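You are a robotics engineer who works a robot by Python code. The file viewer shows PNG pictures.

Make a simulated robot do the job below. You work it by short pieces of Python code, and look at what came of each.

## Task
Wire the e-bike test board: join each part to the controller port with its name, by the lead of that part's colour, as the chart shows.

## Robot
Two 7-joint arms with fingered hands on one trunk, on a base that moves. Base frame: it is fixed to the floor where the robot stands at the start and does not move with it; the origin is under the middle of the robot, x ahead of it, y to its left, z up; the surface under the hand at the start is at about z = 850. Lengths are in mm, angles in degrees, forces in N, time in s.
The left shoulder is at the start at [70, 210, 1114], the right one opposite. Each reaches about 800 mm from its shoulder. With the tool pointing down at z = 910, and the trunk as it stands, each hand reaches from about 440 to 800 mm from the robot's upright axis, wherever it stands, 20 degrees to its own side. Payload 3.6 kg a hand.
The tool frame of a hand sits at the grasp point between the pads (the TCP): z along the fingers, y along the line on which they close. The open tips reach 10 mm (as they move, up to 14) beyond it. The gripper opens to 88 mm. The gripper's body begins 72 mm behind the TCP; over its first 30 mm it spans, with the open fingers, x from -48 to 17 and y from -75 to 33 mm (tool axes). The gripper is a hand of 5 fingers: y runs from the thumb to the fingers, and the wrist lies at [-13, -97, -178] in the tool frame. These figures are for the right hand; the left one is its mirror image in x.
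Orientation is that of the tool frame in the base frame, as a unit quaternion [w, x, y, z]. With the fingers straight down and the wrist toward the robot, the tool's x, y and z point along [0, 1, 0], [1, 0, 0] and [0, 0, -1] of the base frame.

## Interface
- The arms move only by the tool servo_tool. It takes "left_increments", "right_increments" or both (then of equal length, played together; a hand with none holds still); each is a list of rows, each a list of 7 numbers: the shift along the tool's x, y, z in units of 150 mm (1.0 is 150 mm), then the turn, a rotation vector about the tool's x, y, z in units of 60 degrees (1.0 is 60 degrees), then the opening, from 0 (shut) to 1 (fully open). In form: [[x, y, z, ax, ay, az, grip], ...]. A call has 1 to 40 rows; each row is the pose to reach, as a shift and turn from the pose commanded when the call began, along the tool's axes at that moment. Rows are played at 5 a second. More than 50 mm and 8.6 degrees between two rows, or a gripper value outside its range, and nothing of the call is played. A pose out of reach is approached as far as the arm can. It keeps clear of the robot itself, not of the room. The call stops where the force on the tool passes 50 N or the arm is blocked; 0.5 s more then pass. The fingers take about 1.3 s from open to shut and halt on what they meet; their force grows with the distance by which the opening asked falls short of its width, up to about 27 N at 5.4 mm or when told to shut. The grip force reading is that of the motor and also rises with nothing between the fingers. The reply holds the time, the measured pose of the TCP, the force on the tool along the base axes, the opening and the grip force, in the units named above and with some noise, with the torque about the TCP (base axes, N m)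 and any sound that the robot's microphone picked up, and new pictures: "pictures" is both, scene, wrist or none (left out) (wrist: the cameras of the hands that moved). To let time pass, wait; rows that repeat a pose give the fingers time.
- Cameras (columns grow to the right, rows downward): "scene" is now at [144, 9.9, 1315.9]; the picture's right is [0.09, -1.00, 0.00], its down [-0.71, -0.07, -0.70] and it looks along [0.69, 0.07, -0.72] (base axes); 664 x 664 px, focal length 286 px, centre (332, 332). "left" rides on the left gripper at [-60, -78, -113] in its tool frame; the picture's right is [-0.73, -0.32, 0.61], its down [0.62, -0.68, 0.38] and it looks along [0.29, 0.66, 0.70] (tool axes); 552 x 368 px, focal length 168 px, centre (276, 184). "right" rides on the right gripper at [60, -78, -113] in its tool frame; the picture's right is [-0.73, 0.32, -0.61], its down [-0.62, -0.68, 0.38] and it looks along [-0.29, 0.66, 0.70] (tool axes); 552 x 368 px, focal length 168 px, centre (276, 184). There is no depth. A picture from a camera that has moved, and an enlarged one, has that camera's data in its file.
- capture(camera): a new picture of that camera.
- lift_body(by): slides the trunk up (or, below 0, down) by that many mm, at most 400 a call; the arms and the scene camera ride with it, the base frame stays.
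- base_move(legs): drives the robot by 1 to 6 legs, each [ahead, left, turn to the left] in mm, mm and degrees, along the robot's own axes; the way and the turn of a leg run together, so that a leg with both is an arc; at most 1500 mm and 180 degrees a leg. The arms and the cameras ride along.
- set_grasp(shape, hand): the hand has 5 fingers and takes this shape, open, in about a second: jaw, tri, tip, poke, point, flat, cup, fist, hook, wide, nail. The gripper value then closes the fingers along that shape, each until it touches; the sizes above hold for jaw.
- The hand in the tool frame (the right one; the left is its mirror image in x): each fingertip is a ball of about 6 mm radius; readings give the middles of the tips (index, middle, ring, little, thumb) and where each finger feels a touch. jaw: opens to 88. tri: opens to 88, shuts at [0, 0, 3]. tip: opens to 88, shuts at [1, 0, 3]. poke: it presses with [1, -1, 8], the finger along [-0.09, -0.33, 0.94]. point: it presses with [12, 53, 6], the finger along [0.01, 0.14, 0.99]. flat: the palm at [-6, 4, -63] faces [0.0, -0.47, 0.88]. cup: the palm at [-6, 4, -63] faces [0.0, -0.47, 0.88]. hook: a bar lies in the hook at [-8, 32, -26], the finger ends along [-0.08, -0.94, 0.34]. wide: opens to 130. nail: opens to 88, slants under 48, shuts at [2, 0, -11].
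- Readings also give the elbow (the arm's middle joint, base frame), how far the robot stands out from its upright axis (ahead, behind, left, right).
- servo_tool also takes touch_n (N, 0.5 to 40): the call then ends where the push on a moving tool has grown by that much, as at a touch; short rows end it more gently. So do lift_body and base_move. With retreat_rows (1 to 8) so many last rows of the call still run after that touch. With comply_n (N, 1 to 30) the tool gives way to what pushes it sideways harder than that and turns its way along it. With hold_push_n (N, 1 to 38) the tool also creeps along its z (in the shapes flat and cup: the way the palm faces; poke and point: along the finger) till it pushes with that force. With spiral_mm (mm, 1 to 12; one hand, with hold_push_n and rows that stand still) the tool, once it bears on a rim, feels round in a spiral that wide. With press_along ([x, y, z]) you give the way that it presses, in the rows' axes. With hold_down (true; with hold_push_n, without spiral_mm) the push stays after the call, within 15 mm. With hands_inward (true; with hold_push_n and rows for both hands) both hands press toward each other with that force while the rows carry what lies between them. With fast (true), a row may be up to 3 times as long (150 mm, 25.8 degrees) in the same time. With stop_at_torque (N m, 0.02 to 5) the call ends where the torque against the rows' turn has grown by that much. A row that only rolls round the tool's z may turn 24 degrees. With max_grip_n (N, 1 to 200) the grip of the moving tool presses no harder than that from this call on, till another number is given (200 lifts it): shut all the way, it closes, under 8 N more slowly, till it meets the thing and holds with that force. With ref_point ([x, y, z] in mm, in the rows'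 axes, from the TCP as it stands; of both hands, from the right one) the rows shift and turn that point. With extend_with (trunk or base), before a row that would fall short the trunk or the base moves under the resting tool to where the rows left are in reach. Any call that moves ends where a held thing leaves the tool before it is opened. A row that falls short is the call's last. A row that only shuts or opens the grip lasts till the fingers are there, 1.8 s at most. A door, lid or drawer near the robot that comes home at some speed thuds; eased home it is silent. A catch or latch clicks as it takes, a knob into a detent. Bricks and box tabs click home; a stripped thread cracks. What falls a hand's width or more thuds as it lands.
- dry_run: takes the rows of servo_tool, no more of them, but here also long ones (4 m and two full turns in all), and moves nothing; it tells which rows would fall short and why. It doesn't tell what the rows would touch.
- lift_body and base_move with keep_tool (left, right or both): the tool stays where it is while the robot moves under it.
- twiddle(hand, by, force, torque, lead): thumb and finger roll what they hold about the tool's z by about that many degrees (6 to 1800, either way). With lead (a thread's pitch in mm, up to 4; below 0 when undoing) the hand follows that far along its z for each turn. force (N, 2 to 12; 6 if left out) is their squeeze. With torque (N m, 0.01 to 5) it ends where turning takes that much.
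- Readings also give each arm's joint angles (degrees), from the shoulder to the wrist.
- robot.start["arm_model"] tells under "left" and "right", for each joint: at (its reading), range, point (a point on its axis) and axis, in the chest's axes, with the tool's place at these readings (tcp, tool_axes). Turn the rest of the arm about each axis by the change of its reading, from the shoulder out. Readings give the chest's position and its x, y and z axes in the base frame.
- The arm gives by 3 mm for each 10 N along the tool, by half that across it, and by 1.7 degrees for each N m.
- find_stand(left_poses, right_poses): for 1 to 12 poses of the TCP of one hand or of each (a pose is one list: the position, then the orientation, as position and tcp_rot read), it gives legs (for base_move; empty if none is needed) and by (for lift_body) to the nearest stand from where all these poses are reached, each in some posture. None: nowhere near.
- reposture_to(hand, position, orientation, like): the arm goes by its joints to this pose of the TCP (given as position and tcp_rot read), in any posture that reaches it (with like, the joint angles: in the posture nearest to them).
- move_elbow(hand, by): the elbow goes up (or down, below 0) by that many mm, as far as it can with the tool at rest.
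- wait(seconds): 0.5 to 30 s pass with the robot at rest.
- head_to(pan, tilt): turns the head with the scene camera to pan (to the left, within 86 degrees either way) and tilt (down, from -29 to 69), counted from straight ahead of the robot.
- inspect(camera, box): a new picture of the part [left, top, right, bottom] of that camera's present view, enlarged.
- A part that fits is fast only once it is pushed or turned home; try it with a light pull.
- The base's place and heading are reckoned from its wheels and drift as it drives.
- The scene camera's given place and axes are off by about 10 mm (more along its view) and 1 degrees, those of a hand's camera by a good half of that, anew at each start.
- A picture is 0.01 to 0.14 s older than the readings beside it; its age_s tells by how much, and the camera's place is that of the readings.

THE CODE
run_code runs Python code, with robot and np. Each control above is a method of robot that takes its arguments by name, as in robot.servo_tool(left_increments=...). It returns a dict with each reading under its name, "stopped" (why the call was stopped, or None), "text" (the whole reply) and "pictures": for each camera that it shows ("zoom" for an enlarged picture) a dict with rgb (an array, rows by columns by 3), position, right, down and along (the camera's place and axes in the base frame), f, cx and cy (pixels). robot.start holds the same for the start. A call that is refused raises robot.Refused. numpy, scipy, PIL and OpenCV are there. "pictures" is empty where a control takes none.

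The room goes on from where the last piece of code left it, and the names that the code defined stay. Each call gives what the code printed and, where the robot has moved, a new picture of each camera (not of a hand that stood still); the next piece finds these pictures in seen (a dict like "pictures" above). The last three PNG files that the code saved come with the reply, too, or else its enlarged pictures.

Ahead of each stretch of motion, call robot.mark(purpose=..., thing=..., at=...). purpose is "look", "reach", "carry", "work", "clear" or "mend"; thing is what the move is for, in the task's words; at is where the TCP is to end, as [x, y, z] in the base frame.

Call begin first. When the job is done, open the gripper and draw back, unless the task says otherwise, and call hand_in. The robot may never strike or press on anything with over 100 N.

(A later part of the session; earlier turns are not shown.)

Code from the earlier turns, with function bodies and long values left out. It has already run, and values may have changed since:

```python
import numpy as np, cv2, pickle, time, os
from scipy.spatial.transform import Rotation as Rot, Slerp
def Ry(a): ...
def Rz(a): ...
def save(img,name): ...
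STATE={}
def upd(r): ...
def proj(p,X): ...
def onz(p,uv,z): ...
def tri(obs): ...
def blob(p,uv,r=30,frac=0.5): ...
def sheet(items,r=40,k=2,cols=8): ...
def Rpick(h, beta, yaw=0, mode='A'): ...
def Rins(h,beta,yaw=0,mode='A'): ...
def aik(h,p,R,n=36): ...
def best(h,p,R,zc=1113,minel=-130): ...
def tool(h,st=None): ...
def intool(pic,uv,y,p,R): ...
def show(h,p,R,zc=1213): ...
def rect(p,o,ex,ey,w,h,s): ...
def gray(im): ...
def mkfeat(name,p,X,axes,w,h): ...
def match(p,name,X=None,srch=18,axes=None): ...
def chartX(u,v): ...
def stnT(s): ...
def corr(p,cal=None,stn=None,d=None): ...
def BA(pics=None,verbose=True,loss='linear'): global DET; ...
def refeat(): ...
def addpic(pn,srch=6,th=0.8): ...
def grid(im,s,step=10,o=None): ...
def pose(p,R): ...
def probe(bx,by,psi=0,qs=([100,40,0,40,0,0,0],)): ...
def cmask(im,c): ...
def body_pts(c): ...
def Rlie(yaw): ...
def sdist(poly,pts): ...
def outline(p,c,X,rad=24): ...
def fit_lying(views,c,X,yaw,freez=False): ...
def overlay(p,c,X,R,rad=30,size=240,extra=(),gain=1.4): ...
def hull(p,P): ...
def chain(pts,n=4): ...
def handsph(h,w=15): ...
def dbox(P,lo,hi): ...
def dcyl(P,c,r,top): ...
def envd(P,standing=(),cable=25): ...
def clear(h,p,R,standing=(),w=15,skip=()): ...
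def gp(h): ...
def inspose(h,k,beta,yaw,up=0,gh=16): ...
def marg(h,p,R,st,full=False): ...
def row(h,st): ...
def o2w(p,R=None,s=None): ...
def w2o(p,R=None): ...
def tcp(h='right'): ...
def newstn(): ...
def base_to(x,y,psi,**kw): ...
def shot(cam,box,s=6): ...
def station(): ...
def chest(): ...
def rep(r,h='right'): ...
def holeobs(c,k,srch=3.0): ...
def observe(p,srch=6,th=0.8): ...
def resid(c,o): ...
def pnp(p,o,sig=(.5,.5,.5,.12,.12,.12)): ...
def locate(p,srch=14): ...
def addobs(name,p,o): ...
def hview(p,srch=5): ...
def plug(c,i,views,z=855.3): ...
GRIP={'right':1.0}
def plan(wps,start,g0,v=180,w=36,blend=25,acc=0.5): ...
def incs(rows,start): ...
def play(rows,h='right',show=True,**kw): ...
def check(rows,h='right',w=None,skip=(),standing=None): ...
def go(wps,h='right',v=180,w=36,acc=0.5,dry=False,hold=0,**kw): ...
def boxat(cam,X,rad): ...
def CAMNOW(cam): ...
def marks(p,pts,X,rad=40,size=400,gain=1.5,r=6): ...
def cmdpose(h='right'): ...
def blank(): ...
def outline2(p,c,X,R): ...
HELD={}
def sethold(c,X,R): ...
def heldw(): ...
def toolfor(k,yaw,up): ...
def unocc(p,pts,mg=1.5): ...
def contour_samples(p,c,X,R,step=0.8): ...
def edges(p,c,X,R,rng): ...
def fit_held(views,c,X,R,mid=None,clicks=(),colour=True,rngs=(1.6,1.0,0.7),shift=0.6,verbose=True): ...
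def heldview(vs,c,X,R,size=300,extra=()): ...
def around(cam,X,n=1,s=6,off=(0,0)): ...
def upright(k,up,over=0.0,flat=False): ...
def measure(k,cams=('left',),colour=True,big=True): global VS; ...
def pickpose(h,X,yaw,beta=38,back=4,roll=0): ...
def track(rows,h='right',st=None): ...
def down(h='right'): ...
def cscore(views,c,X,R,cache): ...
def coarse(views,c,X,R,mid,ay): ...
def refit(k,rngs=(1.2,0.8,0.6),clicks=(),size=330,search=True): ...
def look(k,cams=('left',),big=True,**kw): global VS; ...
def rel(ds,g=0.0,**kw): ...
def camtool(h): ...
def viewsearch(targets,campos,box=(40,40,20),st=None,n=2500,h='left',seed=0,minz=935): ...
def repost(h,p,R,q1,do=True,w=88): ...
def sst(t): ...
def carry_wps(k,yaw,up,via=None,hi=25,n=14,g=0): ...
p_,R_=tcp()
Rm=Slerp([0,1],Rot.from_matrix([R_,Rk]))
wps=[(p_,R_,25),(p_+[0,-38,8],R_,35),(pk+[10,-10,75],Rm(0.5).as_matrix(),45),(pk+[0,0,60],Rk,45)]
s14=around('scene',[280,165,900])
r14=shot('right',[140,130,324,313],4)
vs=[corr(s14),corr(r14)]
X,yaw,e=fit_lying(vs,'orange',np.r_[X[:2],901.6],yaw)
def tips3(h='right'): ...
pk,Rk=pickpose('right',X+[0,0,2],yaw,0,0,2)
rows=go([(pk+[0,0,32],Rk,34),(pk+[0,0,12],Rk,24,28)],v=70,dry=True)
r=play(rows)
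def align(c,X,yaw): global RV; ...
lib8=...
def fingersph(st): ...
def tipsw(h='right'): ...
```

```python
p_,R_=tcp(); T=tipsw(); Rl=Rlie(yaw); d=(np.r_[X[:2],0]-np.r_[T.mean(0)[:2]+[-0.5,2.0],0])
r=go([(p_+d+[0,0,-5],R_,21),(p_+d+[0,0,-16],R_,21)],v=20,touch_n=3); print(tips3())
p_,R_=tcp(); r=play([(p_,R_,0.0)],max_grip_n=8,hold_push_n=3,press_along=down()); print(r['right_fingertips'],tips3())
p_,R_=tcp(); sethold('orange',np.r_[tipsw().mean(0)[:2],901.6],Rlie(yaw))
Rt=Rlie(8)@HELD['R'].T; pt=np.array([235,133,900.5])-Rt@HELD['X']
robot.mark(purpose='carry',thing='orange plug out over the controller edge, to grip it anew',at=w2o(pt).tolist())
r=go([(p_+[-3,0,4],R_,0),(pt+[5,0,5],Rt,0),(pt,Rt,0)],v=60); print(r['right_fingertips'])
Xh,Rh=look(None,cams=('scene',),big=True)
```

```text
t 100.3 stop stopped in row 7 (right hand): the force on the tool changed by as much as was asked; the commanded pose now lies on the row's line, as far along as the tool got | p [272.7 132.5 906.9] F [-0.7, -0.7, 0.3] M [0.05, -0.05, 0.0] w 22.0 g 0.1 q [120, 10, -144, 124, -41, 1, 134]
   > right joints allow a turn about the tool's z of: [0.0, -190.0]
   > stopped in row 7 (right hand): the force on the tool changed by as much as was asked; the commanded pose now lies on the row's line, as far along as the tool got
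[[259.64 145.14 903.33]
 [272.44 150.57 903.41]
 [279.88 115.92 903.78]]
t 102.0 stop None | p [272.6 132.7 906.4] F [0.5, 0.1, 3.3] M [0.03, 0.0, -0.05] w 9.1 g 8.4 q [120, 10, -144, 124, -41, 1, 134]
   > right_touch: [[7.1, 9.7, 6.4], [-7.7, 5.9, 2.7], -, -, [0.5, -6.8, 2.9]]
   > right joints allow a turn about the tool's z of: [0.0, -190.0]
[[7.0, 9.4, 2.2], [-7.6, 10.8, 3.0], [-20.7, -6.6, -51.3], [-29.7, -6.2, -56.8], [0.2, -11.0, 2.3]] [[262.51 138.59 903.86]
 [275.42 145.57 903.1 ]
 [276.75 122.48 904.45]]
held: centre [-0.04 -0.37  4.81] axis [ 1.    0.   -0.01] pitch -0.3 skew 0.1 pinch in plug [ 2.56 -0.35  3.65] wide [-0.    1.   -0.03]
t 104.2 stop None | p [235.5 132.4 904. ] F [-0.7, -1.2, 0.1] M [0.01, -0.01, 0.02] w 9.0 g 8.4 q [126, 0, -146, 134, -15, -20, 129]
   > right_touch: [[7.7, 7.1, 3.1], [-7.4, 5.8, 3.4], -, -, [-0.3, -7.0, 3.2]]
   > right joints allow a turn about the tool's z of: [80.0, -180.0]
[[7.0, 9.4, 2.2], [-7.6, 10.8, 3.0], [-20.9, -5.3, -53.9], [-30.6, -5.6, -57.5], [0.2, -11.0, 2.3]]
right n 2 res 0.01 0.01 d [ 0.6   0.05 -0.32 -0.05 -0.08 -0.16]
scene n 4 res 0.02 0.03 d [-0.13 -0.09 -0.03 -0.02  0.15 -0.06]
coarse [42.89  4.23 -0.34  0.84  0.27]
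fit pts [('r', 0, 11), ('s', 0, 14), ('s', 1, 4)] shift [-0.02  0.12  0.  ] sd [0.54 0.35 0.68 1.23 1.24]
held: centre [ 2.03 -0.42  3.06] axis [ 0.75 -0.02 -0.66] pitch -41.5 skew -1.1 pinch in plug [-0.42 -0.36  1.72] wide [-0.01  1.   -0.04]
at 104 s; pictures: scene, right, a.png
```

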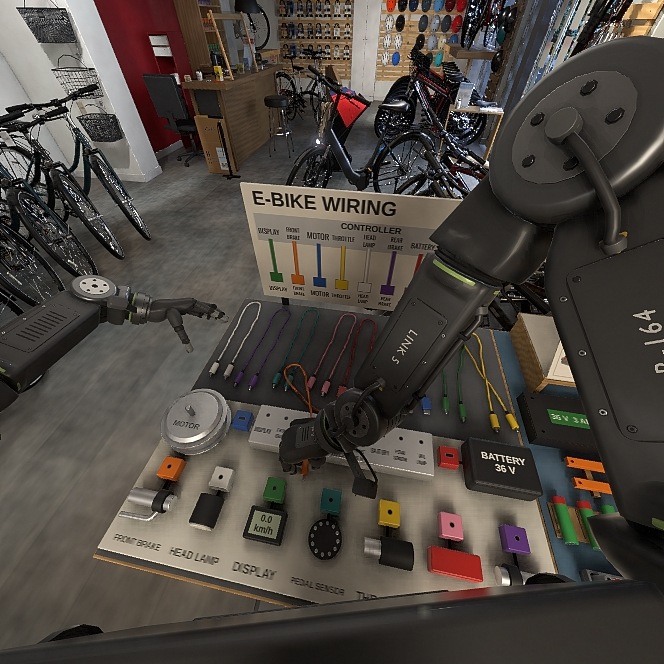

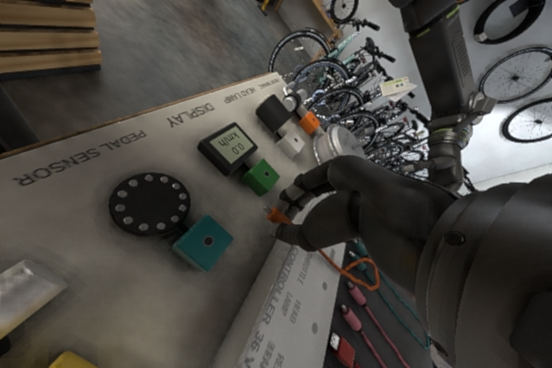

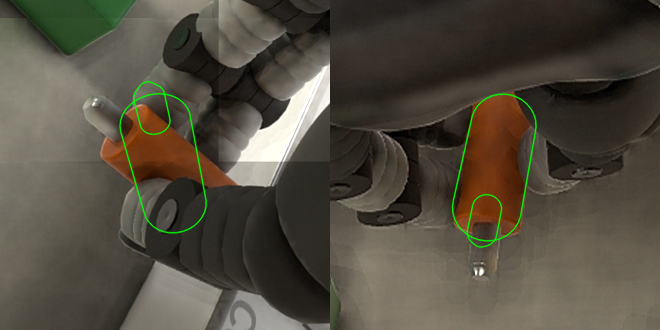

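```python
def fingersph(st,h='right'):
    p,R=o2w(*tool(h,st)); t=np.array(st[h+'_fingertips'])*[1 if h=='right' else -1,1,1]; S=[]; tri_=st[h+'_shape']=='tri'
    for a in (t[:2] if tri_ else t[:1]): S+=chain([np.r_[a,6.5],np.r_[a+[0.5,7,-9],7],np.r_[a+[1,12,-27],7],[a[0],22,-60,9]],5)
    b=t[4]; S+=chain([np.r_[b,7],np.r_[b+[0,-10,-12],8],np.r_[b*[1,0.6,1]+[1,-21,-36],10],[3,-25,-62,15]],5)
    if not tri_: S+=chain([[-8,-3,-42,6],[-8,3,-28,7],[-8,22,-28,7],[-6,22,-60,9]])
    S+=chain([[-21,-7,-48,6],[-22,0,-33,7],[-23,19,-31,7],[-22,21,-60,9]])+chain([[-31.5,-7,-53,6],[-33,2,-38,6.5],[-35,17,-37,7],[-38,17,-62,9]])
    S+=[[x,y,z,15] for x in(5,-14,-33) for y,z in((18,-66),(0,-80),(-20,-92),(-38,-105))]+[[-13,-62,-132,36]]
    S=np.array(S,float); S[:,0]*=1 if h=='right' else -1
    return p+S[:,:3]@R.T,S[:,3]
def unocc(p,pts,mg=1.5):
    P,r=fingersph(p['state'],HELD.get('h','right')); dep=(P-p['position'])@p['along']; ok=dep>r+3; P,r,dep=P[ok],r[ok],dep[ok]; u=proj(p,P); k=p['f']/dep
    cs=dep/np.linalg.norm(P-p['position'],axis=1)
    return (np.linalg.norm(pts[:,None]-u[None],axis=2)>((r+mg)*k/cs**0.7)[None]).all(1)
Xh,Rh=refit(None); import shutil; shutil.copy('a.png','b.png')
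p_,R_=tcp(); robot.mark(purpose='clear',thing='orange plug, to grip it anew',at=w2o(p_).tolist())
r=go([(p_+[0,0,-2.5],R_,0)],v=30,acc=0.2); p_,R_=tcp(); r=play([(p_,R_,27/88)]); print(r['right_fingertips'])
def free(c,X,R,cams=('scene','left'),rngs=(2,1.2,0.8,0.6),size=330):
    global VS
    rb=shot('right',[0,60,300,330],3); o=hview(rb); rr=shot('right',[200,160,382,280],6); rr['d']=rb.get('d',np.zeros(6)); VS=[corr(rr)]
    for cam in cams:
        p=around(cam,X,2 if cam=='left' else 1); o=hview(p); VS.append(corr(p))
    X,R=fit_held(VS,c,X,R,None,colour=True,rngs=rngs,shift=0.3); a=R[:,2]
    print('plug',X,'yaw %.1f droop %.1f'%(np.degrees(np.arctan2(-a[1],-a[0])),-np.degrees(np.arcsin(a[2])))); save(heldview(VS,c,X,R,size),'a'); return X,R
Xf,Rf=free('orange',Xh+[0,0,-4],Ry(-6)@Rh)
```

```text
coarse [-1.3  -3.46  1.34  0.76 -1.  ]
fit pts [('r', 0, 13), ('r', 1, 18), ('s', 0, 15), ('s', 1, 12)] shift [0.   0.19 0.02] sd [0.23 0.34 0.59 0.93 1.47]
held: centre [-1.22 -0.01  2.95] axis [1.   0.01 0.02] pitch 0.9 skew 0.7 pinch in plug [ 0.8  -0.83  4.8 ] wide [-0.01  1.   -0.03]
t 105.1 stop None | p [235.8 132.  901.2] F [-0.7, 0.0, -0.2] M [-0.01, 0.01, 0.01] w 9.0 g 8.1 q [124, 1, -146, 134, -11, -20, 123]
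   > right_touch: [[7.3, 6.6, 3.1], [-6.8, 6.1, 2.8], -, -, [0.4, -5.7, 3.2]]
   > right joints allow a turn about the tool's z of: [110.0, -180.0]
t 106.7 stop None | p [235.8 131.9 901.3] F [-0.3, 0.8, -0.4] M [-0.01, -0.02, 0.03] w 26.1 g 0.1 q [124, 1, -146, 134, -11, -20, 123]
   > right_mean force: [-0.04, -0.01, -0.09]
   > right joints allow a turn about the tool's z of: [110.0, -180.0]
[[8.4, 19.0, 3.1], [-7.0, 19.9, 3.0], [-20.8, -6.1, -46.7], [-30.7, -7.3, -52.7], [-0.4, -19.3, 3.0]]
right n 2 res 0.01 0.01 d [-0.84  0.96  0.82  0.31  0.1   0.02]
scene n 4 res 0.03 0.04 d [-0.09 -0.08 -0.05 -0.01  0.14 -0.05]
left n 9 res 0.06 0.08 d [ 1.28  1.92 -1.03  0.13  0.19 -0.08]
fit pts [('r', 0, 10), ('s', 0, 13), ('s', 1, 9), ('l', 0, 5)] shift [ 0.01 -0.03 -0.  ] sd [0.5  0.25 0.46 0.81 2.11]
plug [237.48 132.69 897.59] yaw 13.3 droop 9.7
at 107 s; pictures: scene, right, b.png, a.png
```

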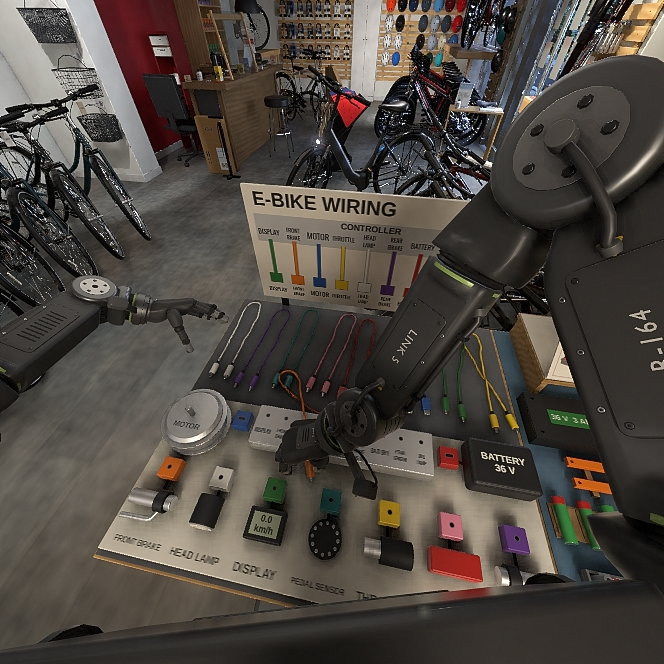

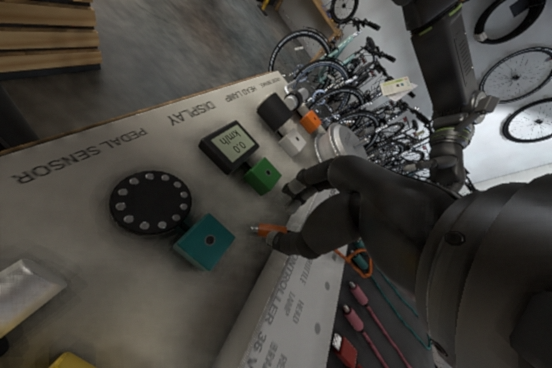

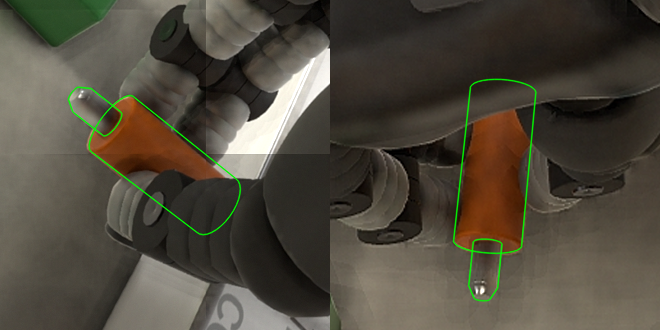

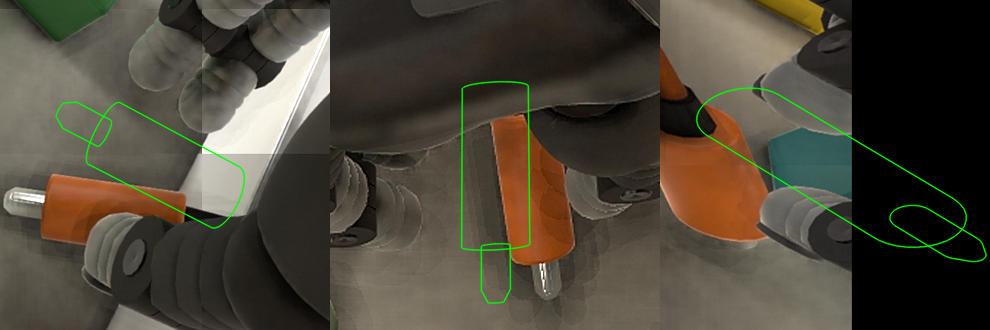

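```python
def Rplug(yaw,droop): return Rz(yaw)@Ry(-droop)@Rlie(0)
def gsearch(views,c,X,yaw,droop,span=(12,12,12,25,30),n=500,seed=0):
    from scipy.optimize import minimize
    cache={}; cscore(views,c,X,Rplug(yaw,droop),cache); rng=np.random.default_rng(seed); x0=np.r_[X,yaw,droop]
    f=lambda x:-cscore(views,c,x[:3],Rplug(*x[3:]),cache)
    xs=sorted([x0+rng.uniform(-1,1,5)*span for i in range(n)],key=f)[:2]; best=None
    for x in xs:
        s=minimize(f,x,method='Nelder-Mead',options=dict(initial_simplex=x+np.vstack([np.zeros(5),np.diag([3,3,3,8,8])]),maxfev=250,xatol=.1,fatol=.1))
        if best is None or s.fun<best.fun: best=s
    print('gsearch',best.x,round(best.fun)); return best.x[:3],Rplug(*best.x[3:])
def ffit(c,X,R,size=330,rngs=(1.5,1.0,0.6)):
    X,R=fit_held(VS,c,X,R,None,colour=False,rngs=rngs,shift=0.3); a=R[:,2]
    print('plug',X,'yaw %.1f droop %.1f'%(np.degrees(np.arctan2(-a[1],-a[0])),-np.degrees(np.arcsin(a[2])))); save(heldview(VS,c,X,R,size),'a'); return X,R
t=time.time(); Xf,Rf=gsearch(VS,'orange',np.array([243,124,884.]),20,40,n=200); Xf,Rf=ffit('orange',Xf,Rf); print(time.time()-t)
```

```text
gsearch [240.89 126.71 881.6   21.32  37.19] -742
fit pts [('r', 0, 53), ('r', 1, 24), ('s', 0, 48), ('s', 1, 19), ('l', 0, 48), ('l', 1, 3)] shift [0.1  0.08 0.08] sd [0.12 0.15 0.25 0.18 0.23]
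plug [241.09 127.07 881.17] yaw 21.9 droop 38.5
11.525765657424927
at 107 s; pictures: a.png
```

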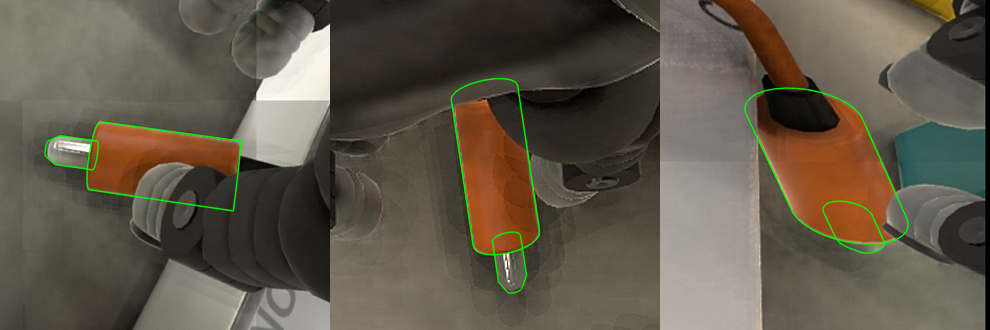

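```python
def cradle(h,X,R,pitch,back=2.0):
    a=R[:,2]; yaw=np.degrees(np.arctan2(-a[1],-a[0])); droop=-np.degrees(np.arcsin(a[2]))
    Rt=Rpick(h,pitch-droop,yaw); return X-a*back-Rt@gp(h),Rt
pk,Rk=cradle('right',Xf,Rf,52); p_,R_=tcp(); dd=VS[0]['d'][:3]*0.7
robot.mark(purpose='reach',thing='orange plug',at=w2o(pk).tolist())
rows=go([(np.r_[pk[:2]-[2,0],p_[2]-3],Rk,27),(pk-dd,Rk,24)],v=40,w=25,dry=True); r=play(rows); print(tcp()[0]-pk,(tips3()-Xf)@Rf)
Xf,Rf=free('orange',Xf,Rf,rngs=(1.5,1,0.6)); print((tips3()+VS[0]['d'][:3]-Xf)@Rf)
```

```text
rows 8 min clear [(-1.1, 'ctrl', 18, 7), (-0.8, 'ctrl', 17, 6)] | dry: every row is in reach right fingertips at the last pose, as now bent (base frame): [[228.0, 142.0, 883.0], [241.0, 149.0, 880.0], [274.0, 134.0, 925.0], [285.0, 137.0, 929.0], [249.0, 109.0, 882.0]]
t 109.0 stop None | p [243.3 127.9 885. ] F [-2.6, 0.2, 2.4] M [-0.08, -0.07, -0.04] w 24.0 g 0.0 q [112, 13, -141, 120, -16, 10, 113]
   > right_touch: [-, -, -, -, [-6.5, -28.1, -12.4]]
   > right joints allow a turn about the tool's z of: [100.0, -150.0]
[ 0.41 -0.29  0.45] [[  6.34  19.01   3.12]
 [ -5.86  18.64  -6.61]
 [  1.11 -18.42  -1.77]]
right n 2 res 0.01 0.01 d [-0.04  1.08  0.3   0.14  0.02 -0.08]
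scene n 6 res 0.01 0.03 d [-0.11 -0.06 -0.01 -0.03  0.13 -0.06]
left n 9 res 0.07 0.09 d [ 1.44  1.92 -1.02  0.14  0.2  -0.09]
fit pts [('r', 0, 44), ('r', 1, 4), ('s', 0, 78), ('s', 1, 13)] shift [0.01 0.1  0.05] sd [0.12 0.31 0.49 0.21 0.93]
plug [238.18 126.93 882.38] yaw 19.7 droop 42.5
[[  3.79  19.04   1.56]
 [ -9.05  18.96  -7.31]
 [ -1.83 -18.23  -4.06]]
at 109 s; pictures: scene, right, a.png
```

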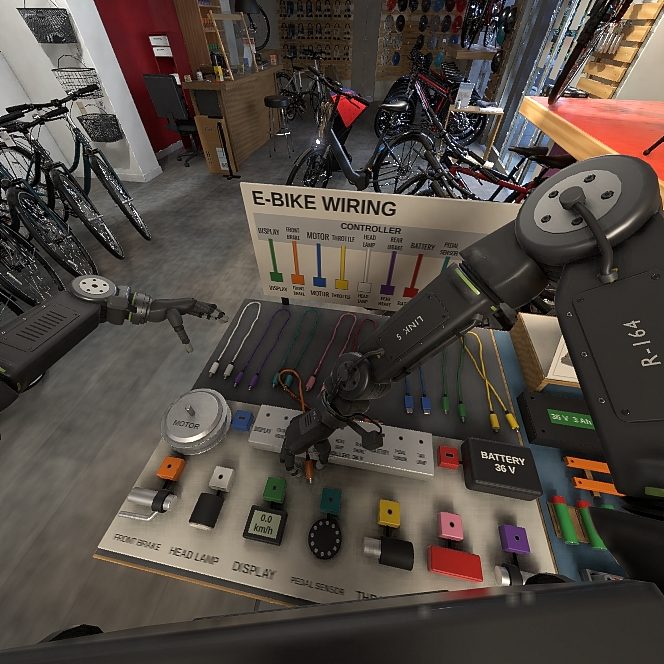

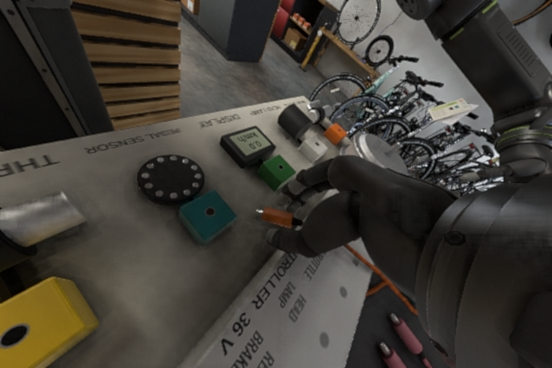

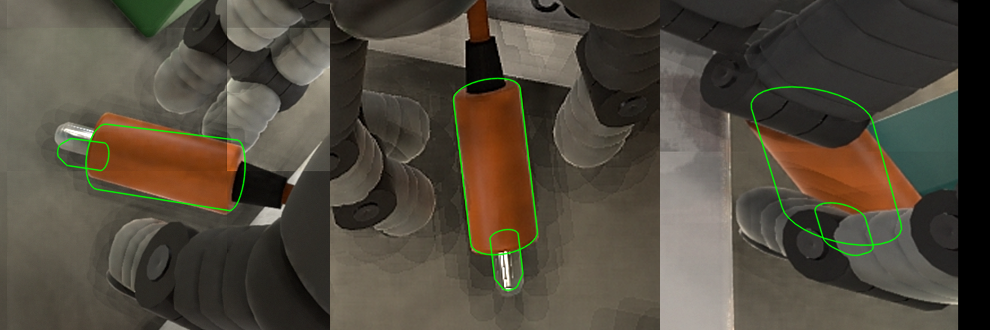

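```python
Xf,Rf=gsearch(VS,'orange',Xf,20,30,span=(5,5,5,10,15),n=100); Xf,Rf=ffit('orange',Xf,Rf); print((tips3()+VS[0]['d'][:3]-Xf)@Rf)
```

```text
gsearch [237.33 126.66 883.63  20.89  28.96] -807
fit pts [('r', 0, 66), ('r', 1, 20), ('s', 0, 76), ('s', 1, 21), ('l', 0, 5)] shift [-0.2   0.1   0.02] sd [0.1  0.16 0.27 0.2  0.5 ]
plug [238.09 126.79 883.68] yaw 19.9 droop 30.5
[[  2.38  19.09   2.87]
 [ -8.33  19.12  -8.47]
 [ -2.32 -18.13  -3.83]]
at 109 s; pictures: a.png
```

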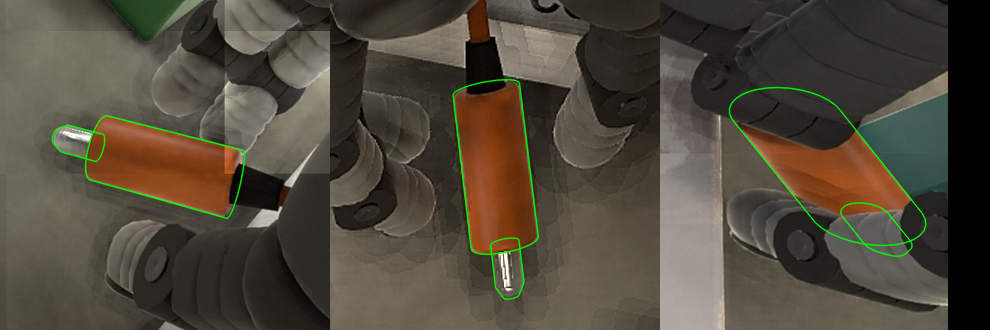

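```python
pk,Rk=cradle('right',Xf,Rf,52,1.5); dd=VS[0]['d'][:3]
rows=go([(pk-dd,Rk,20)],v=30,w=25,dry=True); r=play(rows); print(tcp()[0]-pk+dd,(tips3()+dd-Xf)@Rf)
Xf,Rf=free('orange',Xf,Rf,cams=('scene',),rngs=(1.5,1,0.6)); t=(tips3()+VS[0]['d'][:3]-Xf)@Rf; print(t)
```

```text
rows 4 min clear [(-0.2, 'ctrl', 17, 0), (1.1, 'ctrl', 17, 1)] | dry: every row is in reach right fingertips at the last pose, as now bent (base frame): [[225.0, 141.0, 886.0], [238.0, 146.0, 880.0], [276.0, 134.0, 922.0], [287.0, 137.0, 923.0], [244.0, 109.0, 883.0]]
t 110.5 stop None | p [238.9 126.9 887.5] F [-0.8, -0.4, 0.5] M [-0.01, -0.02, 0.03] w 18.6 g 0.0 q [108, 14, -140, 115, -13, 19, 114]
   > right joints allow a turn about the tool's z of: [30.0, -90.0]
[-1.09  0.15  1.31] [[  7.56  17.02   5.2 ]
 [ -4.49  17.1   -5.37]
 [  0.95 -16.39  -0.25]]
right n 2 res 0.03 0.03 d [-0.72  0.98 -0.62 -0.09  0.07 -0.09]
scene n 7 res 0.04 0.21 d [-0.52 -0.24 -0.01 -0.    0.1  -0.07]
fit pts [('r', 0, 53), ('r', 1, 19), ('s', 0, 74), ('s', 1, 20)] shift [-0.03 -0.15  0.  ] sd [0.12 0.24 0.43 0.19 0.54]
plug [233.18 125.58 887.81] yaw 18.2 droop 18.6
[[  0.1   16.43   4.63]
 [ -9.52  16.88  -8.18]
 [ -5.14 -16.78  -3.07]]
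at 111 s; pictures: scene, right, a.png
```

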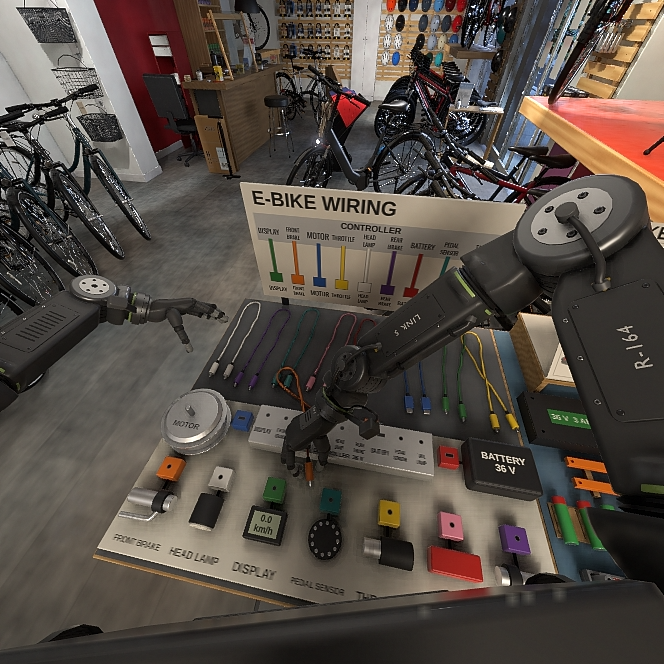

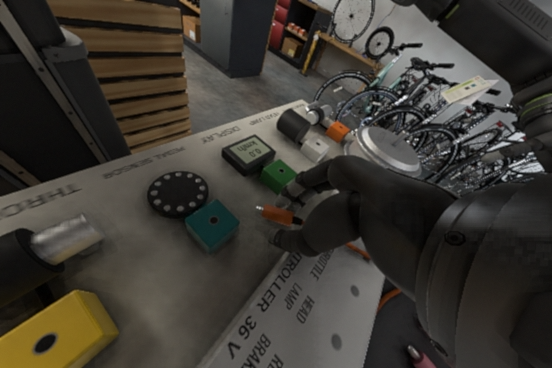

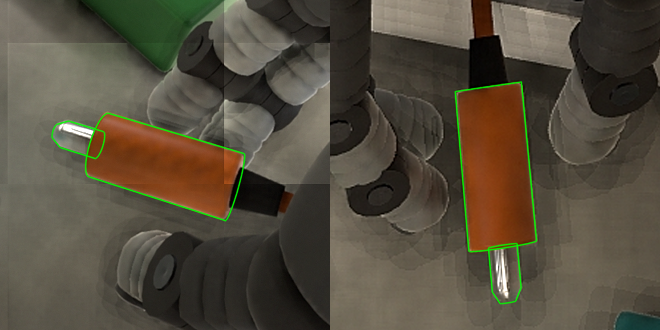

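```python
p_,R_=tcp(); r=play([(p_+[-0.8,0,1.6],R_,20/88)]*2); print(tcp()[0]-p_)
Xf,Rf=free('orange',Xf+[1.5,0.3,-1.5],Rplug(19,23),cams=('scene',),rngs=(1.5,1,0.6)); t=(tips3()+VS[0]['d'][:3]-Xf)@Rf; print(t)
```

```text
t 112.2 stop None | p [241.1 126.3 888.2] F [-0.4, 0.2, 0.0] M [0.0, -0.05, -0.04] w 19.5 g 0.1 q [109, 14, -140, 115, -13, 19, 114]
   > right joints allow a turn about the tool's z of: [30.0, -90.0]
[ 2.2  -0.61  0.7 ]
right n 2 res 0.01 0.01 d [ 0.2   0.17  0.46  0.09 -0.01 -0.08]
scene n 6 res 0.01 0.03 d [-0.22 -0.06 -0.04 -0.02  0.12 -0.05]
fit pts [('r', 0, 68), ('r', 1, 20), ('s', 0, 72), ('s', 1, 25)] shift [-0.01 -0.15 -0.05] sd [0.12 0.24 0.43 0.18 0.48]
plug [234.55 125.41 884.78] yaw 19.3 droop 24.2
[[  4.64  14.75   1.17]
 [ -6.15  15.1  -10.68]
 [ -1.78 -18.51  -5.31]]
at 113 s; pictures: scene, a.png
```

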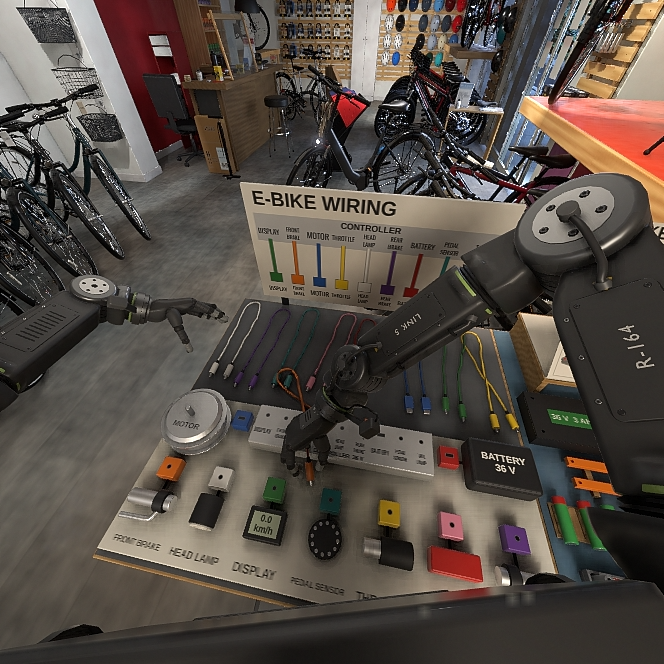

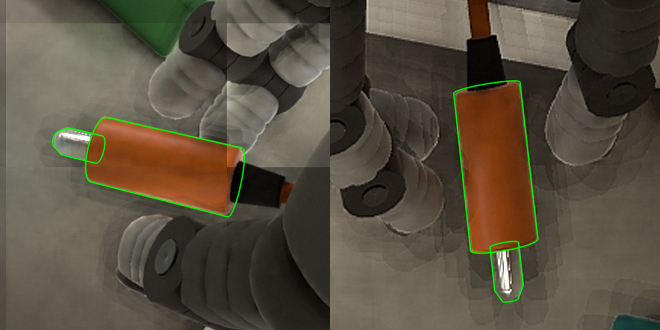

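```python
p_,R_=tcp(); p1=p_+Rf@[0.7,1.5,2.2]
r=play([(p1,R_,20/88),(p1,R_,20/88),(p1,R_,0.0)],max_grip_n=10); print(r['right_fingertips'],tcp()[0]-p1)
sethold('orange',Xf,Rf)
Xh,Rh=look(None,cams=('scene',),big=True)
```

```text
t 114.9 stop None | p [237.  127.9 886.7] F [0.2, 0.5, -0.1] M [0.01, 0.01, 0.02] w 0.0 g 6.7 q [109, 14, -140, 116, -13, 18, 114]
   > right_mean force: [-0.04, -0.13, 0.23]
   > right_touch: [[3.3, -0.1, 5.4], [-7.3, 6.3, 3.4], -, -, [-3.3, -6.5, 4.2]]
   > right joints allow a turn about the tool's z of: [80.0, -90.0]
[[5.9, 0.0, 1.8], [-7.5, 9.3, 3.4], [-20.8, -7.1, -52.1], [-30.3, -7.1, -57.5], [-0.7, -9.6, 2.5]] [-1.44  0.86 -1.23]
held: centre [ 2.19 -1.45  2.94] axis [0.69 0.01 0.72] pitch 46.0 skew 0.9 pinch in plug [ 0.82 -3.35 -0.33] wide [-0.02  1.   -0.01]
right n 2 res 0.02 0.02 d [ 0.36  0.91  0.09  0.08 -0.05 -0.22]
scene n 6 res 0.01 0.04 d [-0.18 -0.13 -0.06 -0.01  0.14 -0.05]
coarse [-33.6   -0.25   0.87  -0.1    2.63]
fit pts [('r', 0, 18), ('r', 1, 6), ('s', 0, 22), ('s', 1, 11)] shift [-0.08  0.21  0.01] sd [0.31 0.3  0.6  0.66 2.03]
held: centre [ 0.37 -0.88  7.63] axis [0.32 0.01 0.95] pitch 71.1 skew 0.7 pinch in plug [ 3.85 -3.9  -4.51] wide [-0.01  1.   -0.01]
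at 115 s; pictures: scene, right, a.png
```

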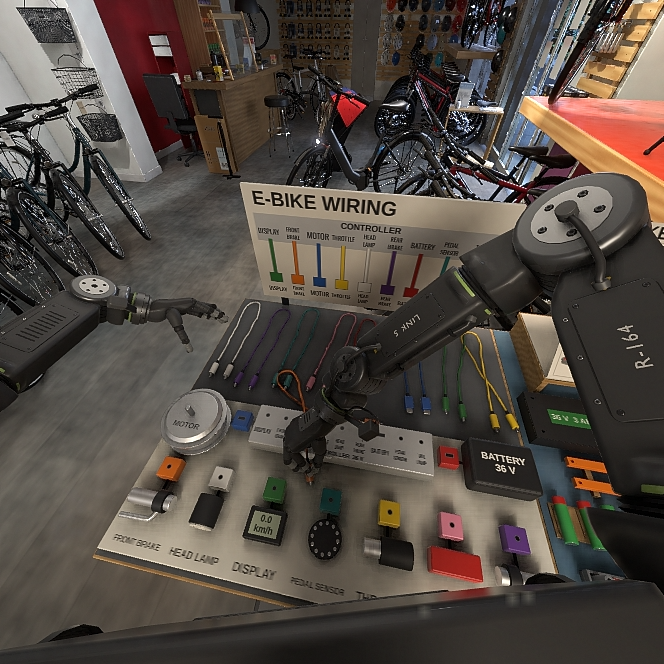

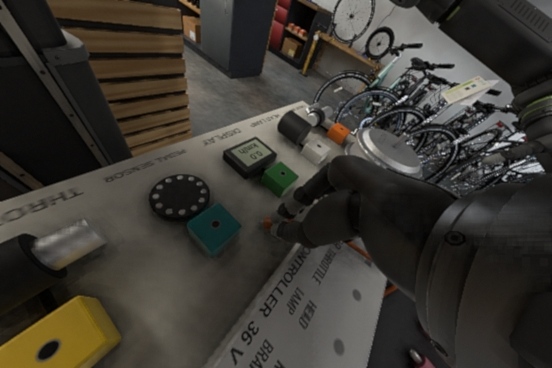

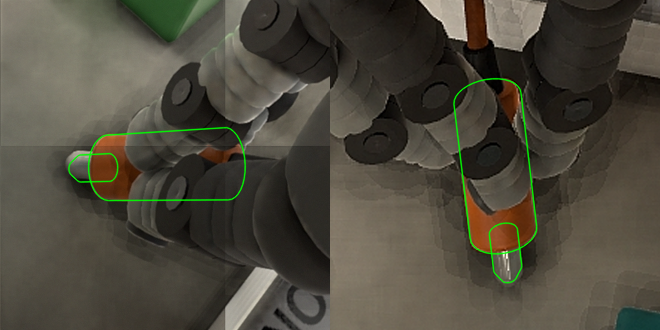

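```python
p_,R_=tcp(); Xe=np.array([241,127,881.2]); Re=Rplug(21,38.5)
pk,Rk=cradle('right',Xe,Re,40,2.0)
robot.mark(purpose='mend',thing='orange plug, to grip it anew',at=w2o(pk).tolist())
rows=go([(p_,R_,21),(pk+[-2,0,2],Rk,21)],v=30,w=25,dry=True); r=play(rows+rows[-1:]*2); print(tcp()[0]-pk)
Xf,Rf=free('orange',Xe,Re,cams=('scene','left'),rngs=(1.5,)); Xf,Rf=gsearch(VS,'orange',Xf,20,35,span=(5,5,5,10,12),n=60); Xf,Rf=ffit('orange',Xf,Rf); t=(tips3()+VS[0]['d'][:3]-Xf)@Rf; print(t)
```

```text
rows 8 min clear [(4.0, 'ctrl', 47, 0), (4.2, 'ctrl', 47, 1)] | dry: every row is in reach right fingertips at the last pose, as now bent (base frame): [[234.0, 123.0, 885.0], [243.0, 139.0, 883.0], [262.0, 130.0, 940.0], [271.0, 134.0, 944.0], [244.0, 118.0, 884.0]]
t 118.0 stop None | p [238.6 127.8 886.5] F [-0.2, -0.1, -0.3] M [0.01, 0.01, 0.01] w 20.0 g 0.1 q [117, 9, -145, 128, -16, -8, 111]
   > right_mean force: [-0.07, -0.17, -0.16]
   > right joints allow a turn about the tool's z of: [130.0, -220.0]
[-3.8  -0.11  1.86]
right n 2 res 0.03 0.03 d [-0.48  1.47 -0.06  0.04  0.06 -0.13]
scene n 5 res 0.01 0.04 d [-0.14 -0.07  0.02 -0.02  0.14 -0.06]
left n 9 res 0.07 0.2 d [ 1.41  2.18 -0.6   0.16  0.15 -0.09]
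fit pts [('r', 0, 57), ('r', 1, 24), ('s', 0, 79), ('s', 1, 23), ('l', 0, 27)] shift [-0.03 -0.    0.13] sd [0.08 0.17 0.24 0.18 0.35]
plug [235.35 127.13 876.6 ] yaw 28.0 droop 37.3
gsearch [235.16 126.8  877.31  27.1   35.16] -734
fit pts [('r', 0, 58), ('r', 1, 24), ('s', 0, 77), ('s', 1, 16), ('l', 0, 20)] shift [ 0.04  0.04 -0.03] sd [0.08 0.18 0.24 0.19 0.39]
plug [235.25 127.03 876.73] yaw 27.8 droop 36.9
[[  7.62  18.66  -3.26]
 [ -2.17  17.24 -14.05]
 [  4.33 -15.49  -5.21]]
at 118 s; pictures: scene, right, a.png
```

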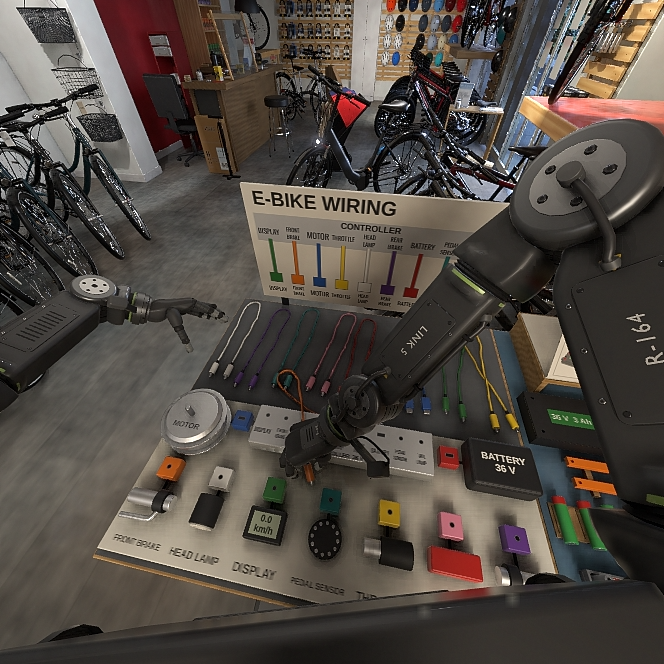

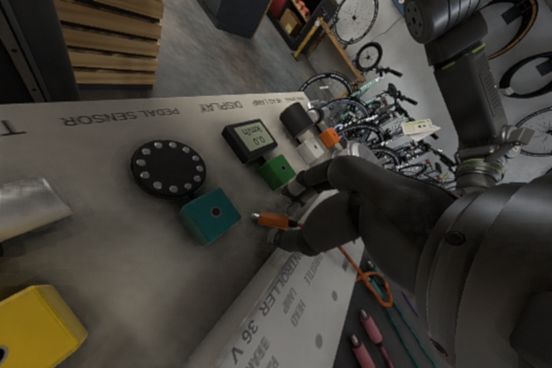

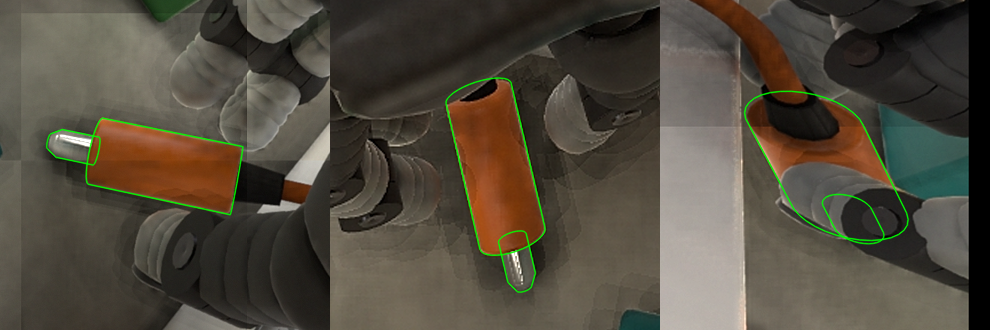

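```python
pk,Rk=cradle('right',Xf,Rf,41,1.5); dd=VS[0]['d'][:3]*0.7; pk=pk-Rf[:,0]*1.2
robot.mark(purpose='reach',thing='orange plug',at=w2o(pk).tolist())
rows=go([(pk-dd,Rk,21)],v=30,w=25,dry=True); r=play(rows+rows[-1:]); print(tcp()[0]-pk+dd)
Xf,Rf=free('orange',Xf,Rf,cams=('scene','left'),rngs=(1.5,1,0.6)); t=(tips3()+VS[0]['d'][:3]-Xf)@Rf; print(t)
```

```text
rows 4 min clear [(3.5, 'ctrl', 18, 3), (3.9, 'ctrl', 18, 2)] | dry: every row is in reach right fingertips at the last pose, as now bent (base frame): [[223.0, 139.0, 877.0], [236.0, 145.0, 876.0], [262.0, 133.0, 924.0], [272.0, 137.0, 929.0], [246.0, 112.0, 876.0]]
t 119.3 stop None | p [238.9 126.7 879.5] F [-0.3, 0.3, -0.1] M [0.03, 0.0, 0.04] w 20.0 g 0.1 q [113, 10, -143, 124, -19, 2, 108]
   > right joints allow a turn about the tool's z of: [140.0, -200.0]
[ 1.63 -0.57  0.6 ]
right n 2 res 0.02 0.02 d [-0.48  0.96 -0.21 -0.04  0.05 -0.07]
scene n 4 res 0.01 0.01 d [-0.22 -0.05  0.03 -0.02  0.13 -0.06]
left n 8 res 0.08 0.19 d [ 1.16  2.1  -0.44  0.18  0.11 -0.07]
fit pts [('r', 0, 61), ('r', 1, 22), ('s', 0, 71), ('s', 1, 16), ('l', 0, 7)] shift [-0.26  0.2   0.01] sd [0.1  0.18 0.26 0.22 0.51]
plug [235.47 126.86 877.15] yaw 27.7 droop 36.4
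[[  3.63  16.52   3.44]
 [ -6.67  16.99  -6.96]
 [ -2.53 -16.89  -1.76]]
at 119 s; pictures: scene, right, a.png
```

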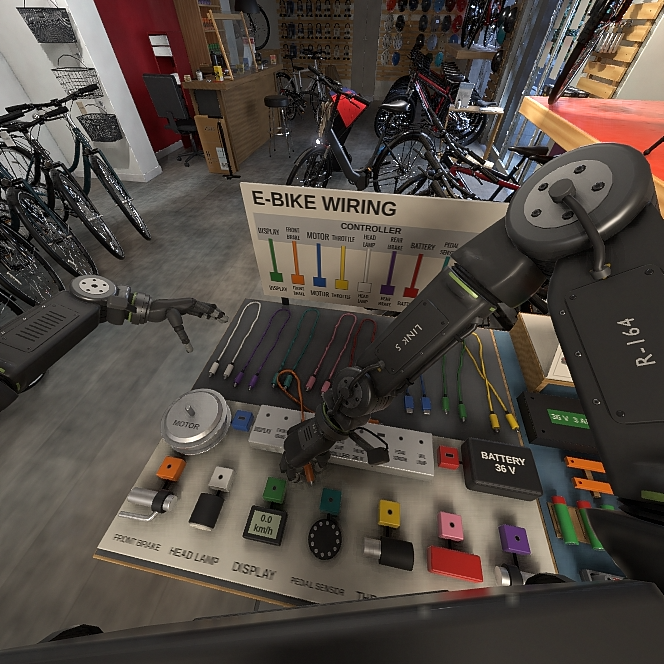

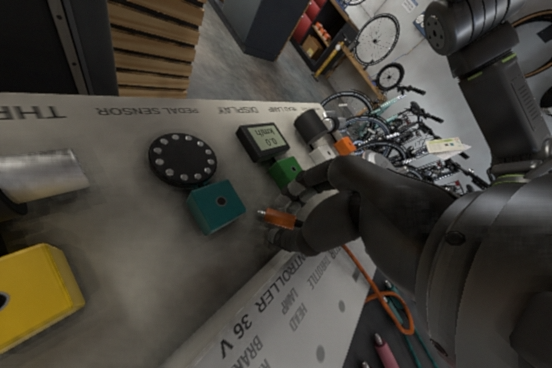

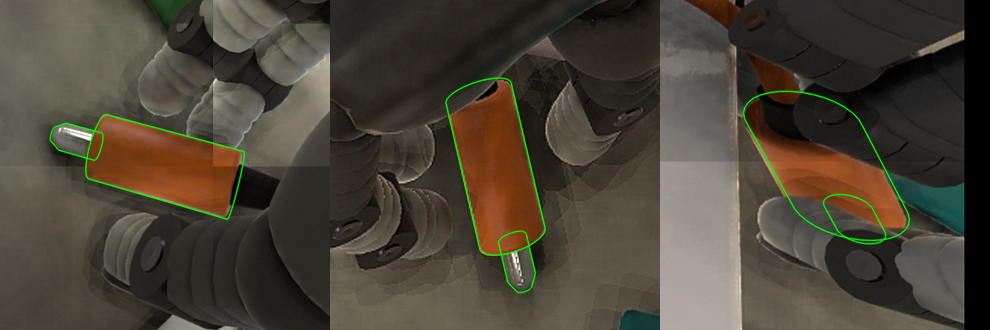

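```python
p_,R_=tcp(); r=play([(p_,R_,0.0)],max_grip_n=10); print(r['right_fingertips'])
sethold('orange',Xf-VS[0]['d'][:3],Rf)
Xh,Rh=look(None,cams=('scene',),big=True)
```

```text
t 120.6 stop None | p [239.  126.7 879.6] F [-0.3, -0.7, 0.7] M [-0.02, -0.01, 0.0] w 6.1 g 8.7 q [113, 10, -143, 124, -19, 2, 108]
   > right_mean force: [-0.25, 0.1, -0.01]
   > right_touch: [[7.3, 9.2, 4.0], [-5.1, 7.0, 0.9], -, -, [1.8, -3.9, 0.9]]
   > right joints allow a turn about the tool's z of: [140.0, -200.0]
[[7.0, 12.6, 3.6], [-7.8, 7.7, 3.7], [-20.6, -6.1, -49.1], [-30.3, -5.4, -54.5], [-0.5, -6.9, 2.0]]
held: centre [2.89 0.67 2.48] axis [0.76 0.   0.65] pitch 40.8 skew 0.2 pinch in plug [0.02 2.18 0.49] wide [-0.01  1.    0.01]
right n 2 res 0.02 0.02 d [-0.35  0.92 -0.23 -0.03  0.04 -0.04]
scene n 4 res 0.0 0.01 d [-0.24 -0.08  0.06 -0.02  0.13 -0.06]
coarse [-8.14  0.89  1.65  2.44 -0.51]
fit pts [('r', 0, 23), ('r', 1, 21), ('s', 0, 30), ('s', 1, 15)] shift [-0.2   0.18 -0.04] sd [0.16 0.3  0.48 0.34 1.04]
held: centre [3.74 3.87 1.36] axis [ 0.69 -0.04  0.73] pitch 46.5 skew -2.4 pinch in plug [-1.36 -0.97  0.75] wide [0.02 1.   0.04]
at 121 s; pictures: scene, right, a.png
```

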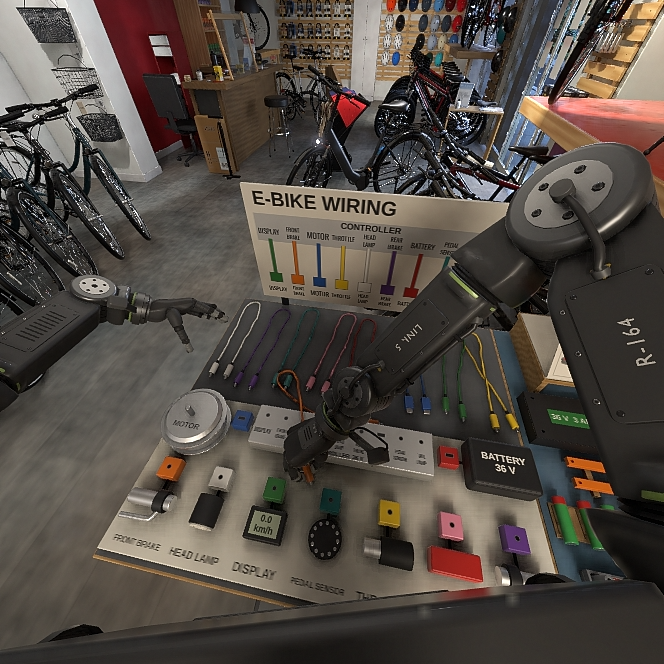

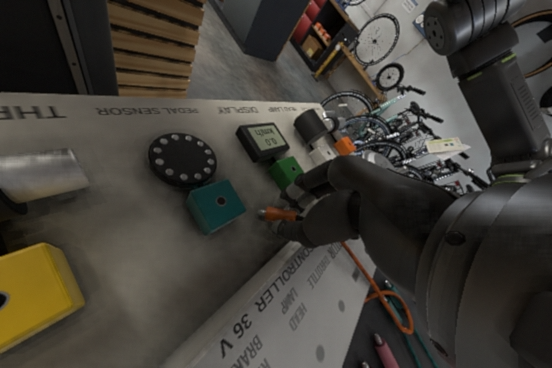

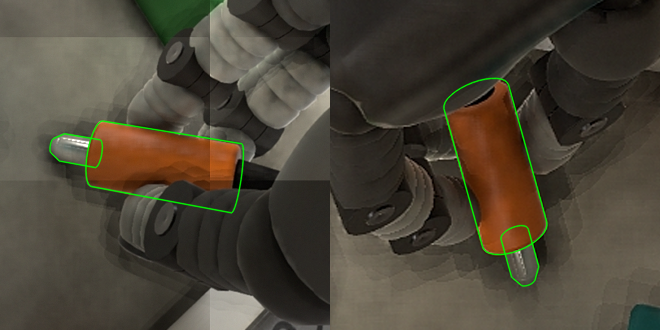

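```python
wps=carry_wps('c_orange',65,6,hi=25)
rows=plan(wps,tcp(),0,v=150,w=40,acc=0.4); check(rows); track(rows)
print([round(float((p+R@(HELD['X']+23.6*HELD['R'][:,2]))[2]),0) for p,R,g in rows],[round(float((p+R@(HELD['X']+23.6*HELD['R'][:,2]))[0]),0) for p,R,g in rows])
robot.mark(purpose='carry',thing='orange lead to the FRONT BRAKE port',at=w2o(rows[-1][0]).tolist())
r=play(rows); print(r['right_fingertips'],tcp()[0]-rows[-1][0])
if not r['stopped']: Xh,Rh=look('c_orange',size=400)
else: blank()
```

```text
rows 11 min clear [(3.3, 'ctrl', 17, 0), (7.4, 'ctrl', 13, 1)] | dry: every row is in reach right fingertips at the last pose, as now bent (base frame): [[305.0, 193.0, 922.0], [314.0, 200.0, 933.0], [318.0, 170.0, 979.0], [320.0, 172.0, 989.0], [325.0, 188.0, 927.0]]
track: max err 0.0 min margin 5 end q [  92.   32. -117.  114.  -47.   17.   64.] max step 8.0
[870.0, 888.0, 902.0, 911.0, 915.0, 918.0, 918.0, 916.0, 912.0, 905.0, 902.0] [219.0, 224.0, 233.0, 246.0, 259.0, 273.0, 286.0, 298.0, 308.0, 314.0, 316.0]
t 123.3 stop None | p [320.6 189.1 929.8] F [0.1, 0.2, 0.2] M [0.01, 0.0, 0.0] w 3.8 g 6.8 q [94, 32, -118, 115, -46, 16, 64]
   > right_touch: [[6.8, 9.0, 3.1], [-4.1, 5.7, -0.3], -, -, [0.9, -3.0, 0.9]]
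   > right joints allow a turn about the tool's z of: [170.0, -140.0]
[[7.0, 12.6, 3.6], [-6.5, 5.6, 2.8], [-20.8, -2.7, -54.2], [-31.0, -4.8, -58.9], [-0.7, -7.0, 2.4]] [ 0.6  -0.46  0.97]
right n 8 res 0.06 0.12 d [-0.72  1.26  1.01  0.04 -0.02 -0.24]
left n 5 res 0.07 0.14 d [ 0.79  1.92 -0.91  0.13  0.03 -0.06]
coarse [-8.26  5.22  1.96 -0.22  0.23]
fit pts [('r', 0, 23), ('r', 1, 18), ('l', 0, 26), ('l', 1, 16)] shift [-0.08  0.05 -0.12] sd [0.19 0.4  0.16 0.69 1.12]
held: centre [4.28 3.47 0.97] axis [ 0.59 -0.11  0.8 ] pitch 53.5 skew -6.5 pinch in plug [-2.13 -0.48  1.03] wide [0.04 0.99 0.11]
tip-hole [3.54 0.67 7.09] lean xy deg [6.87 4.61] wide [-0.89  0.45 -0.07]
at 125 s; pictures: scene, right, a.png
```

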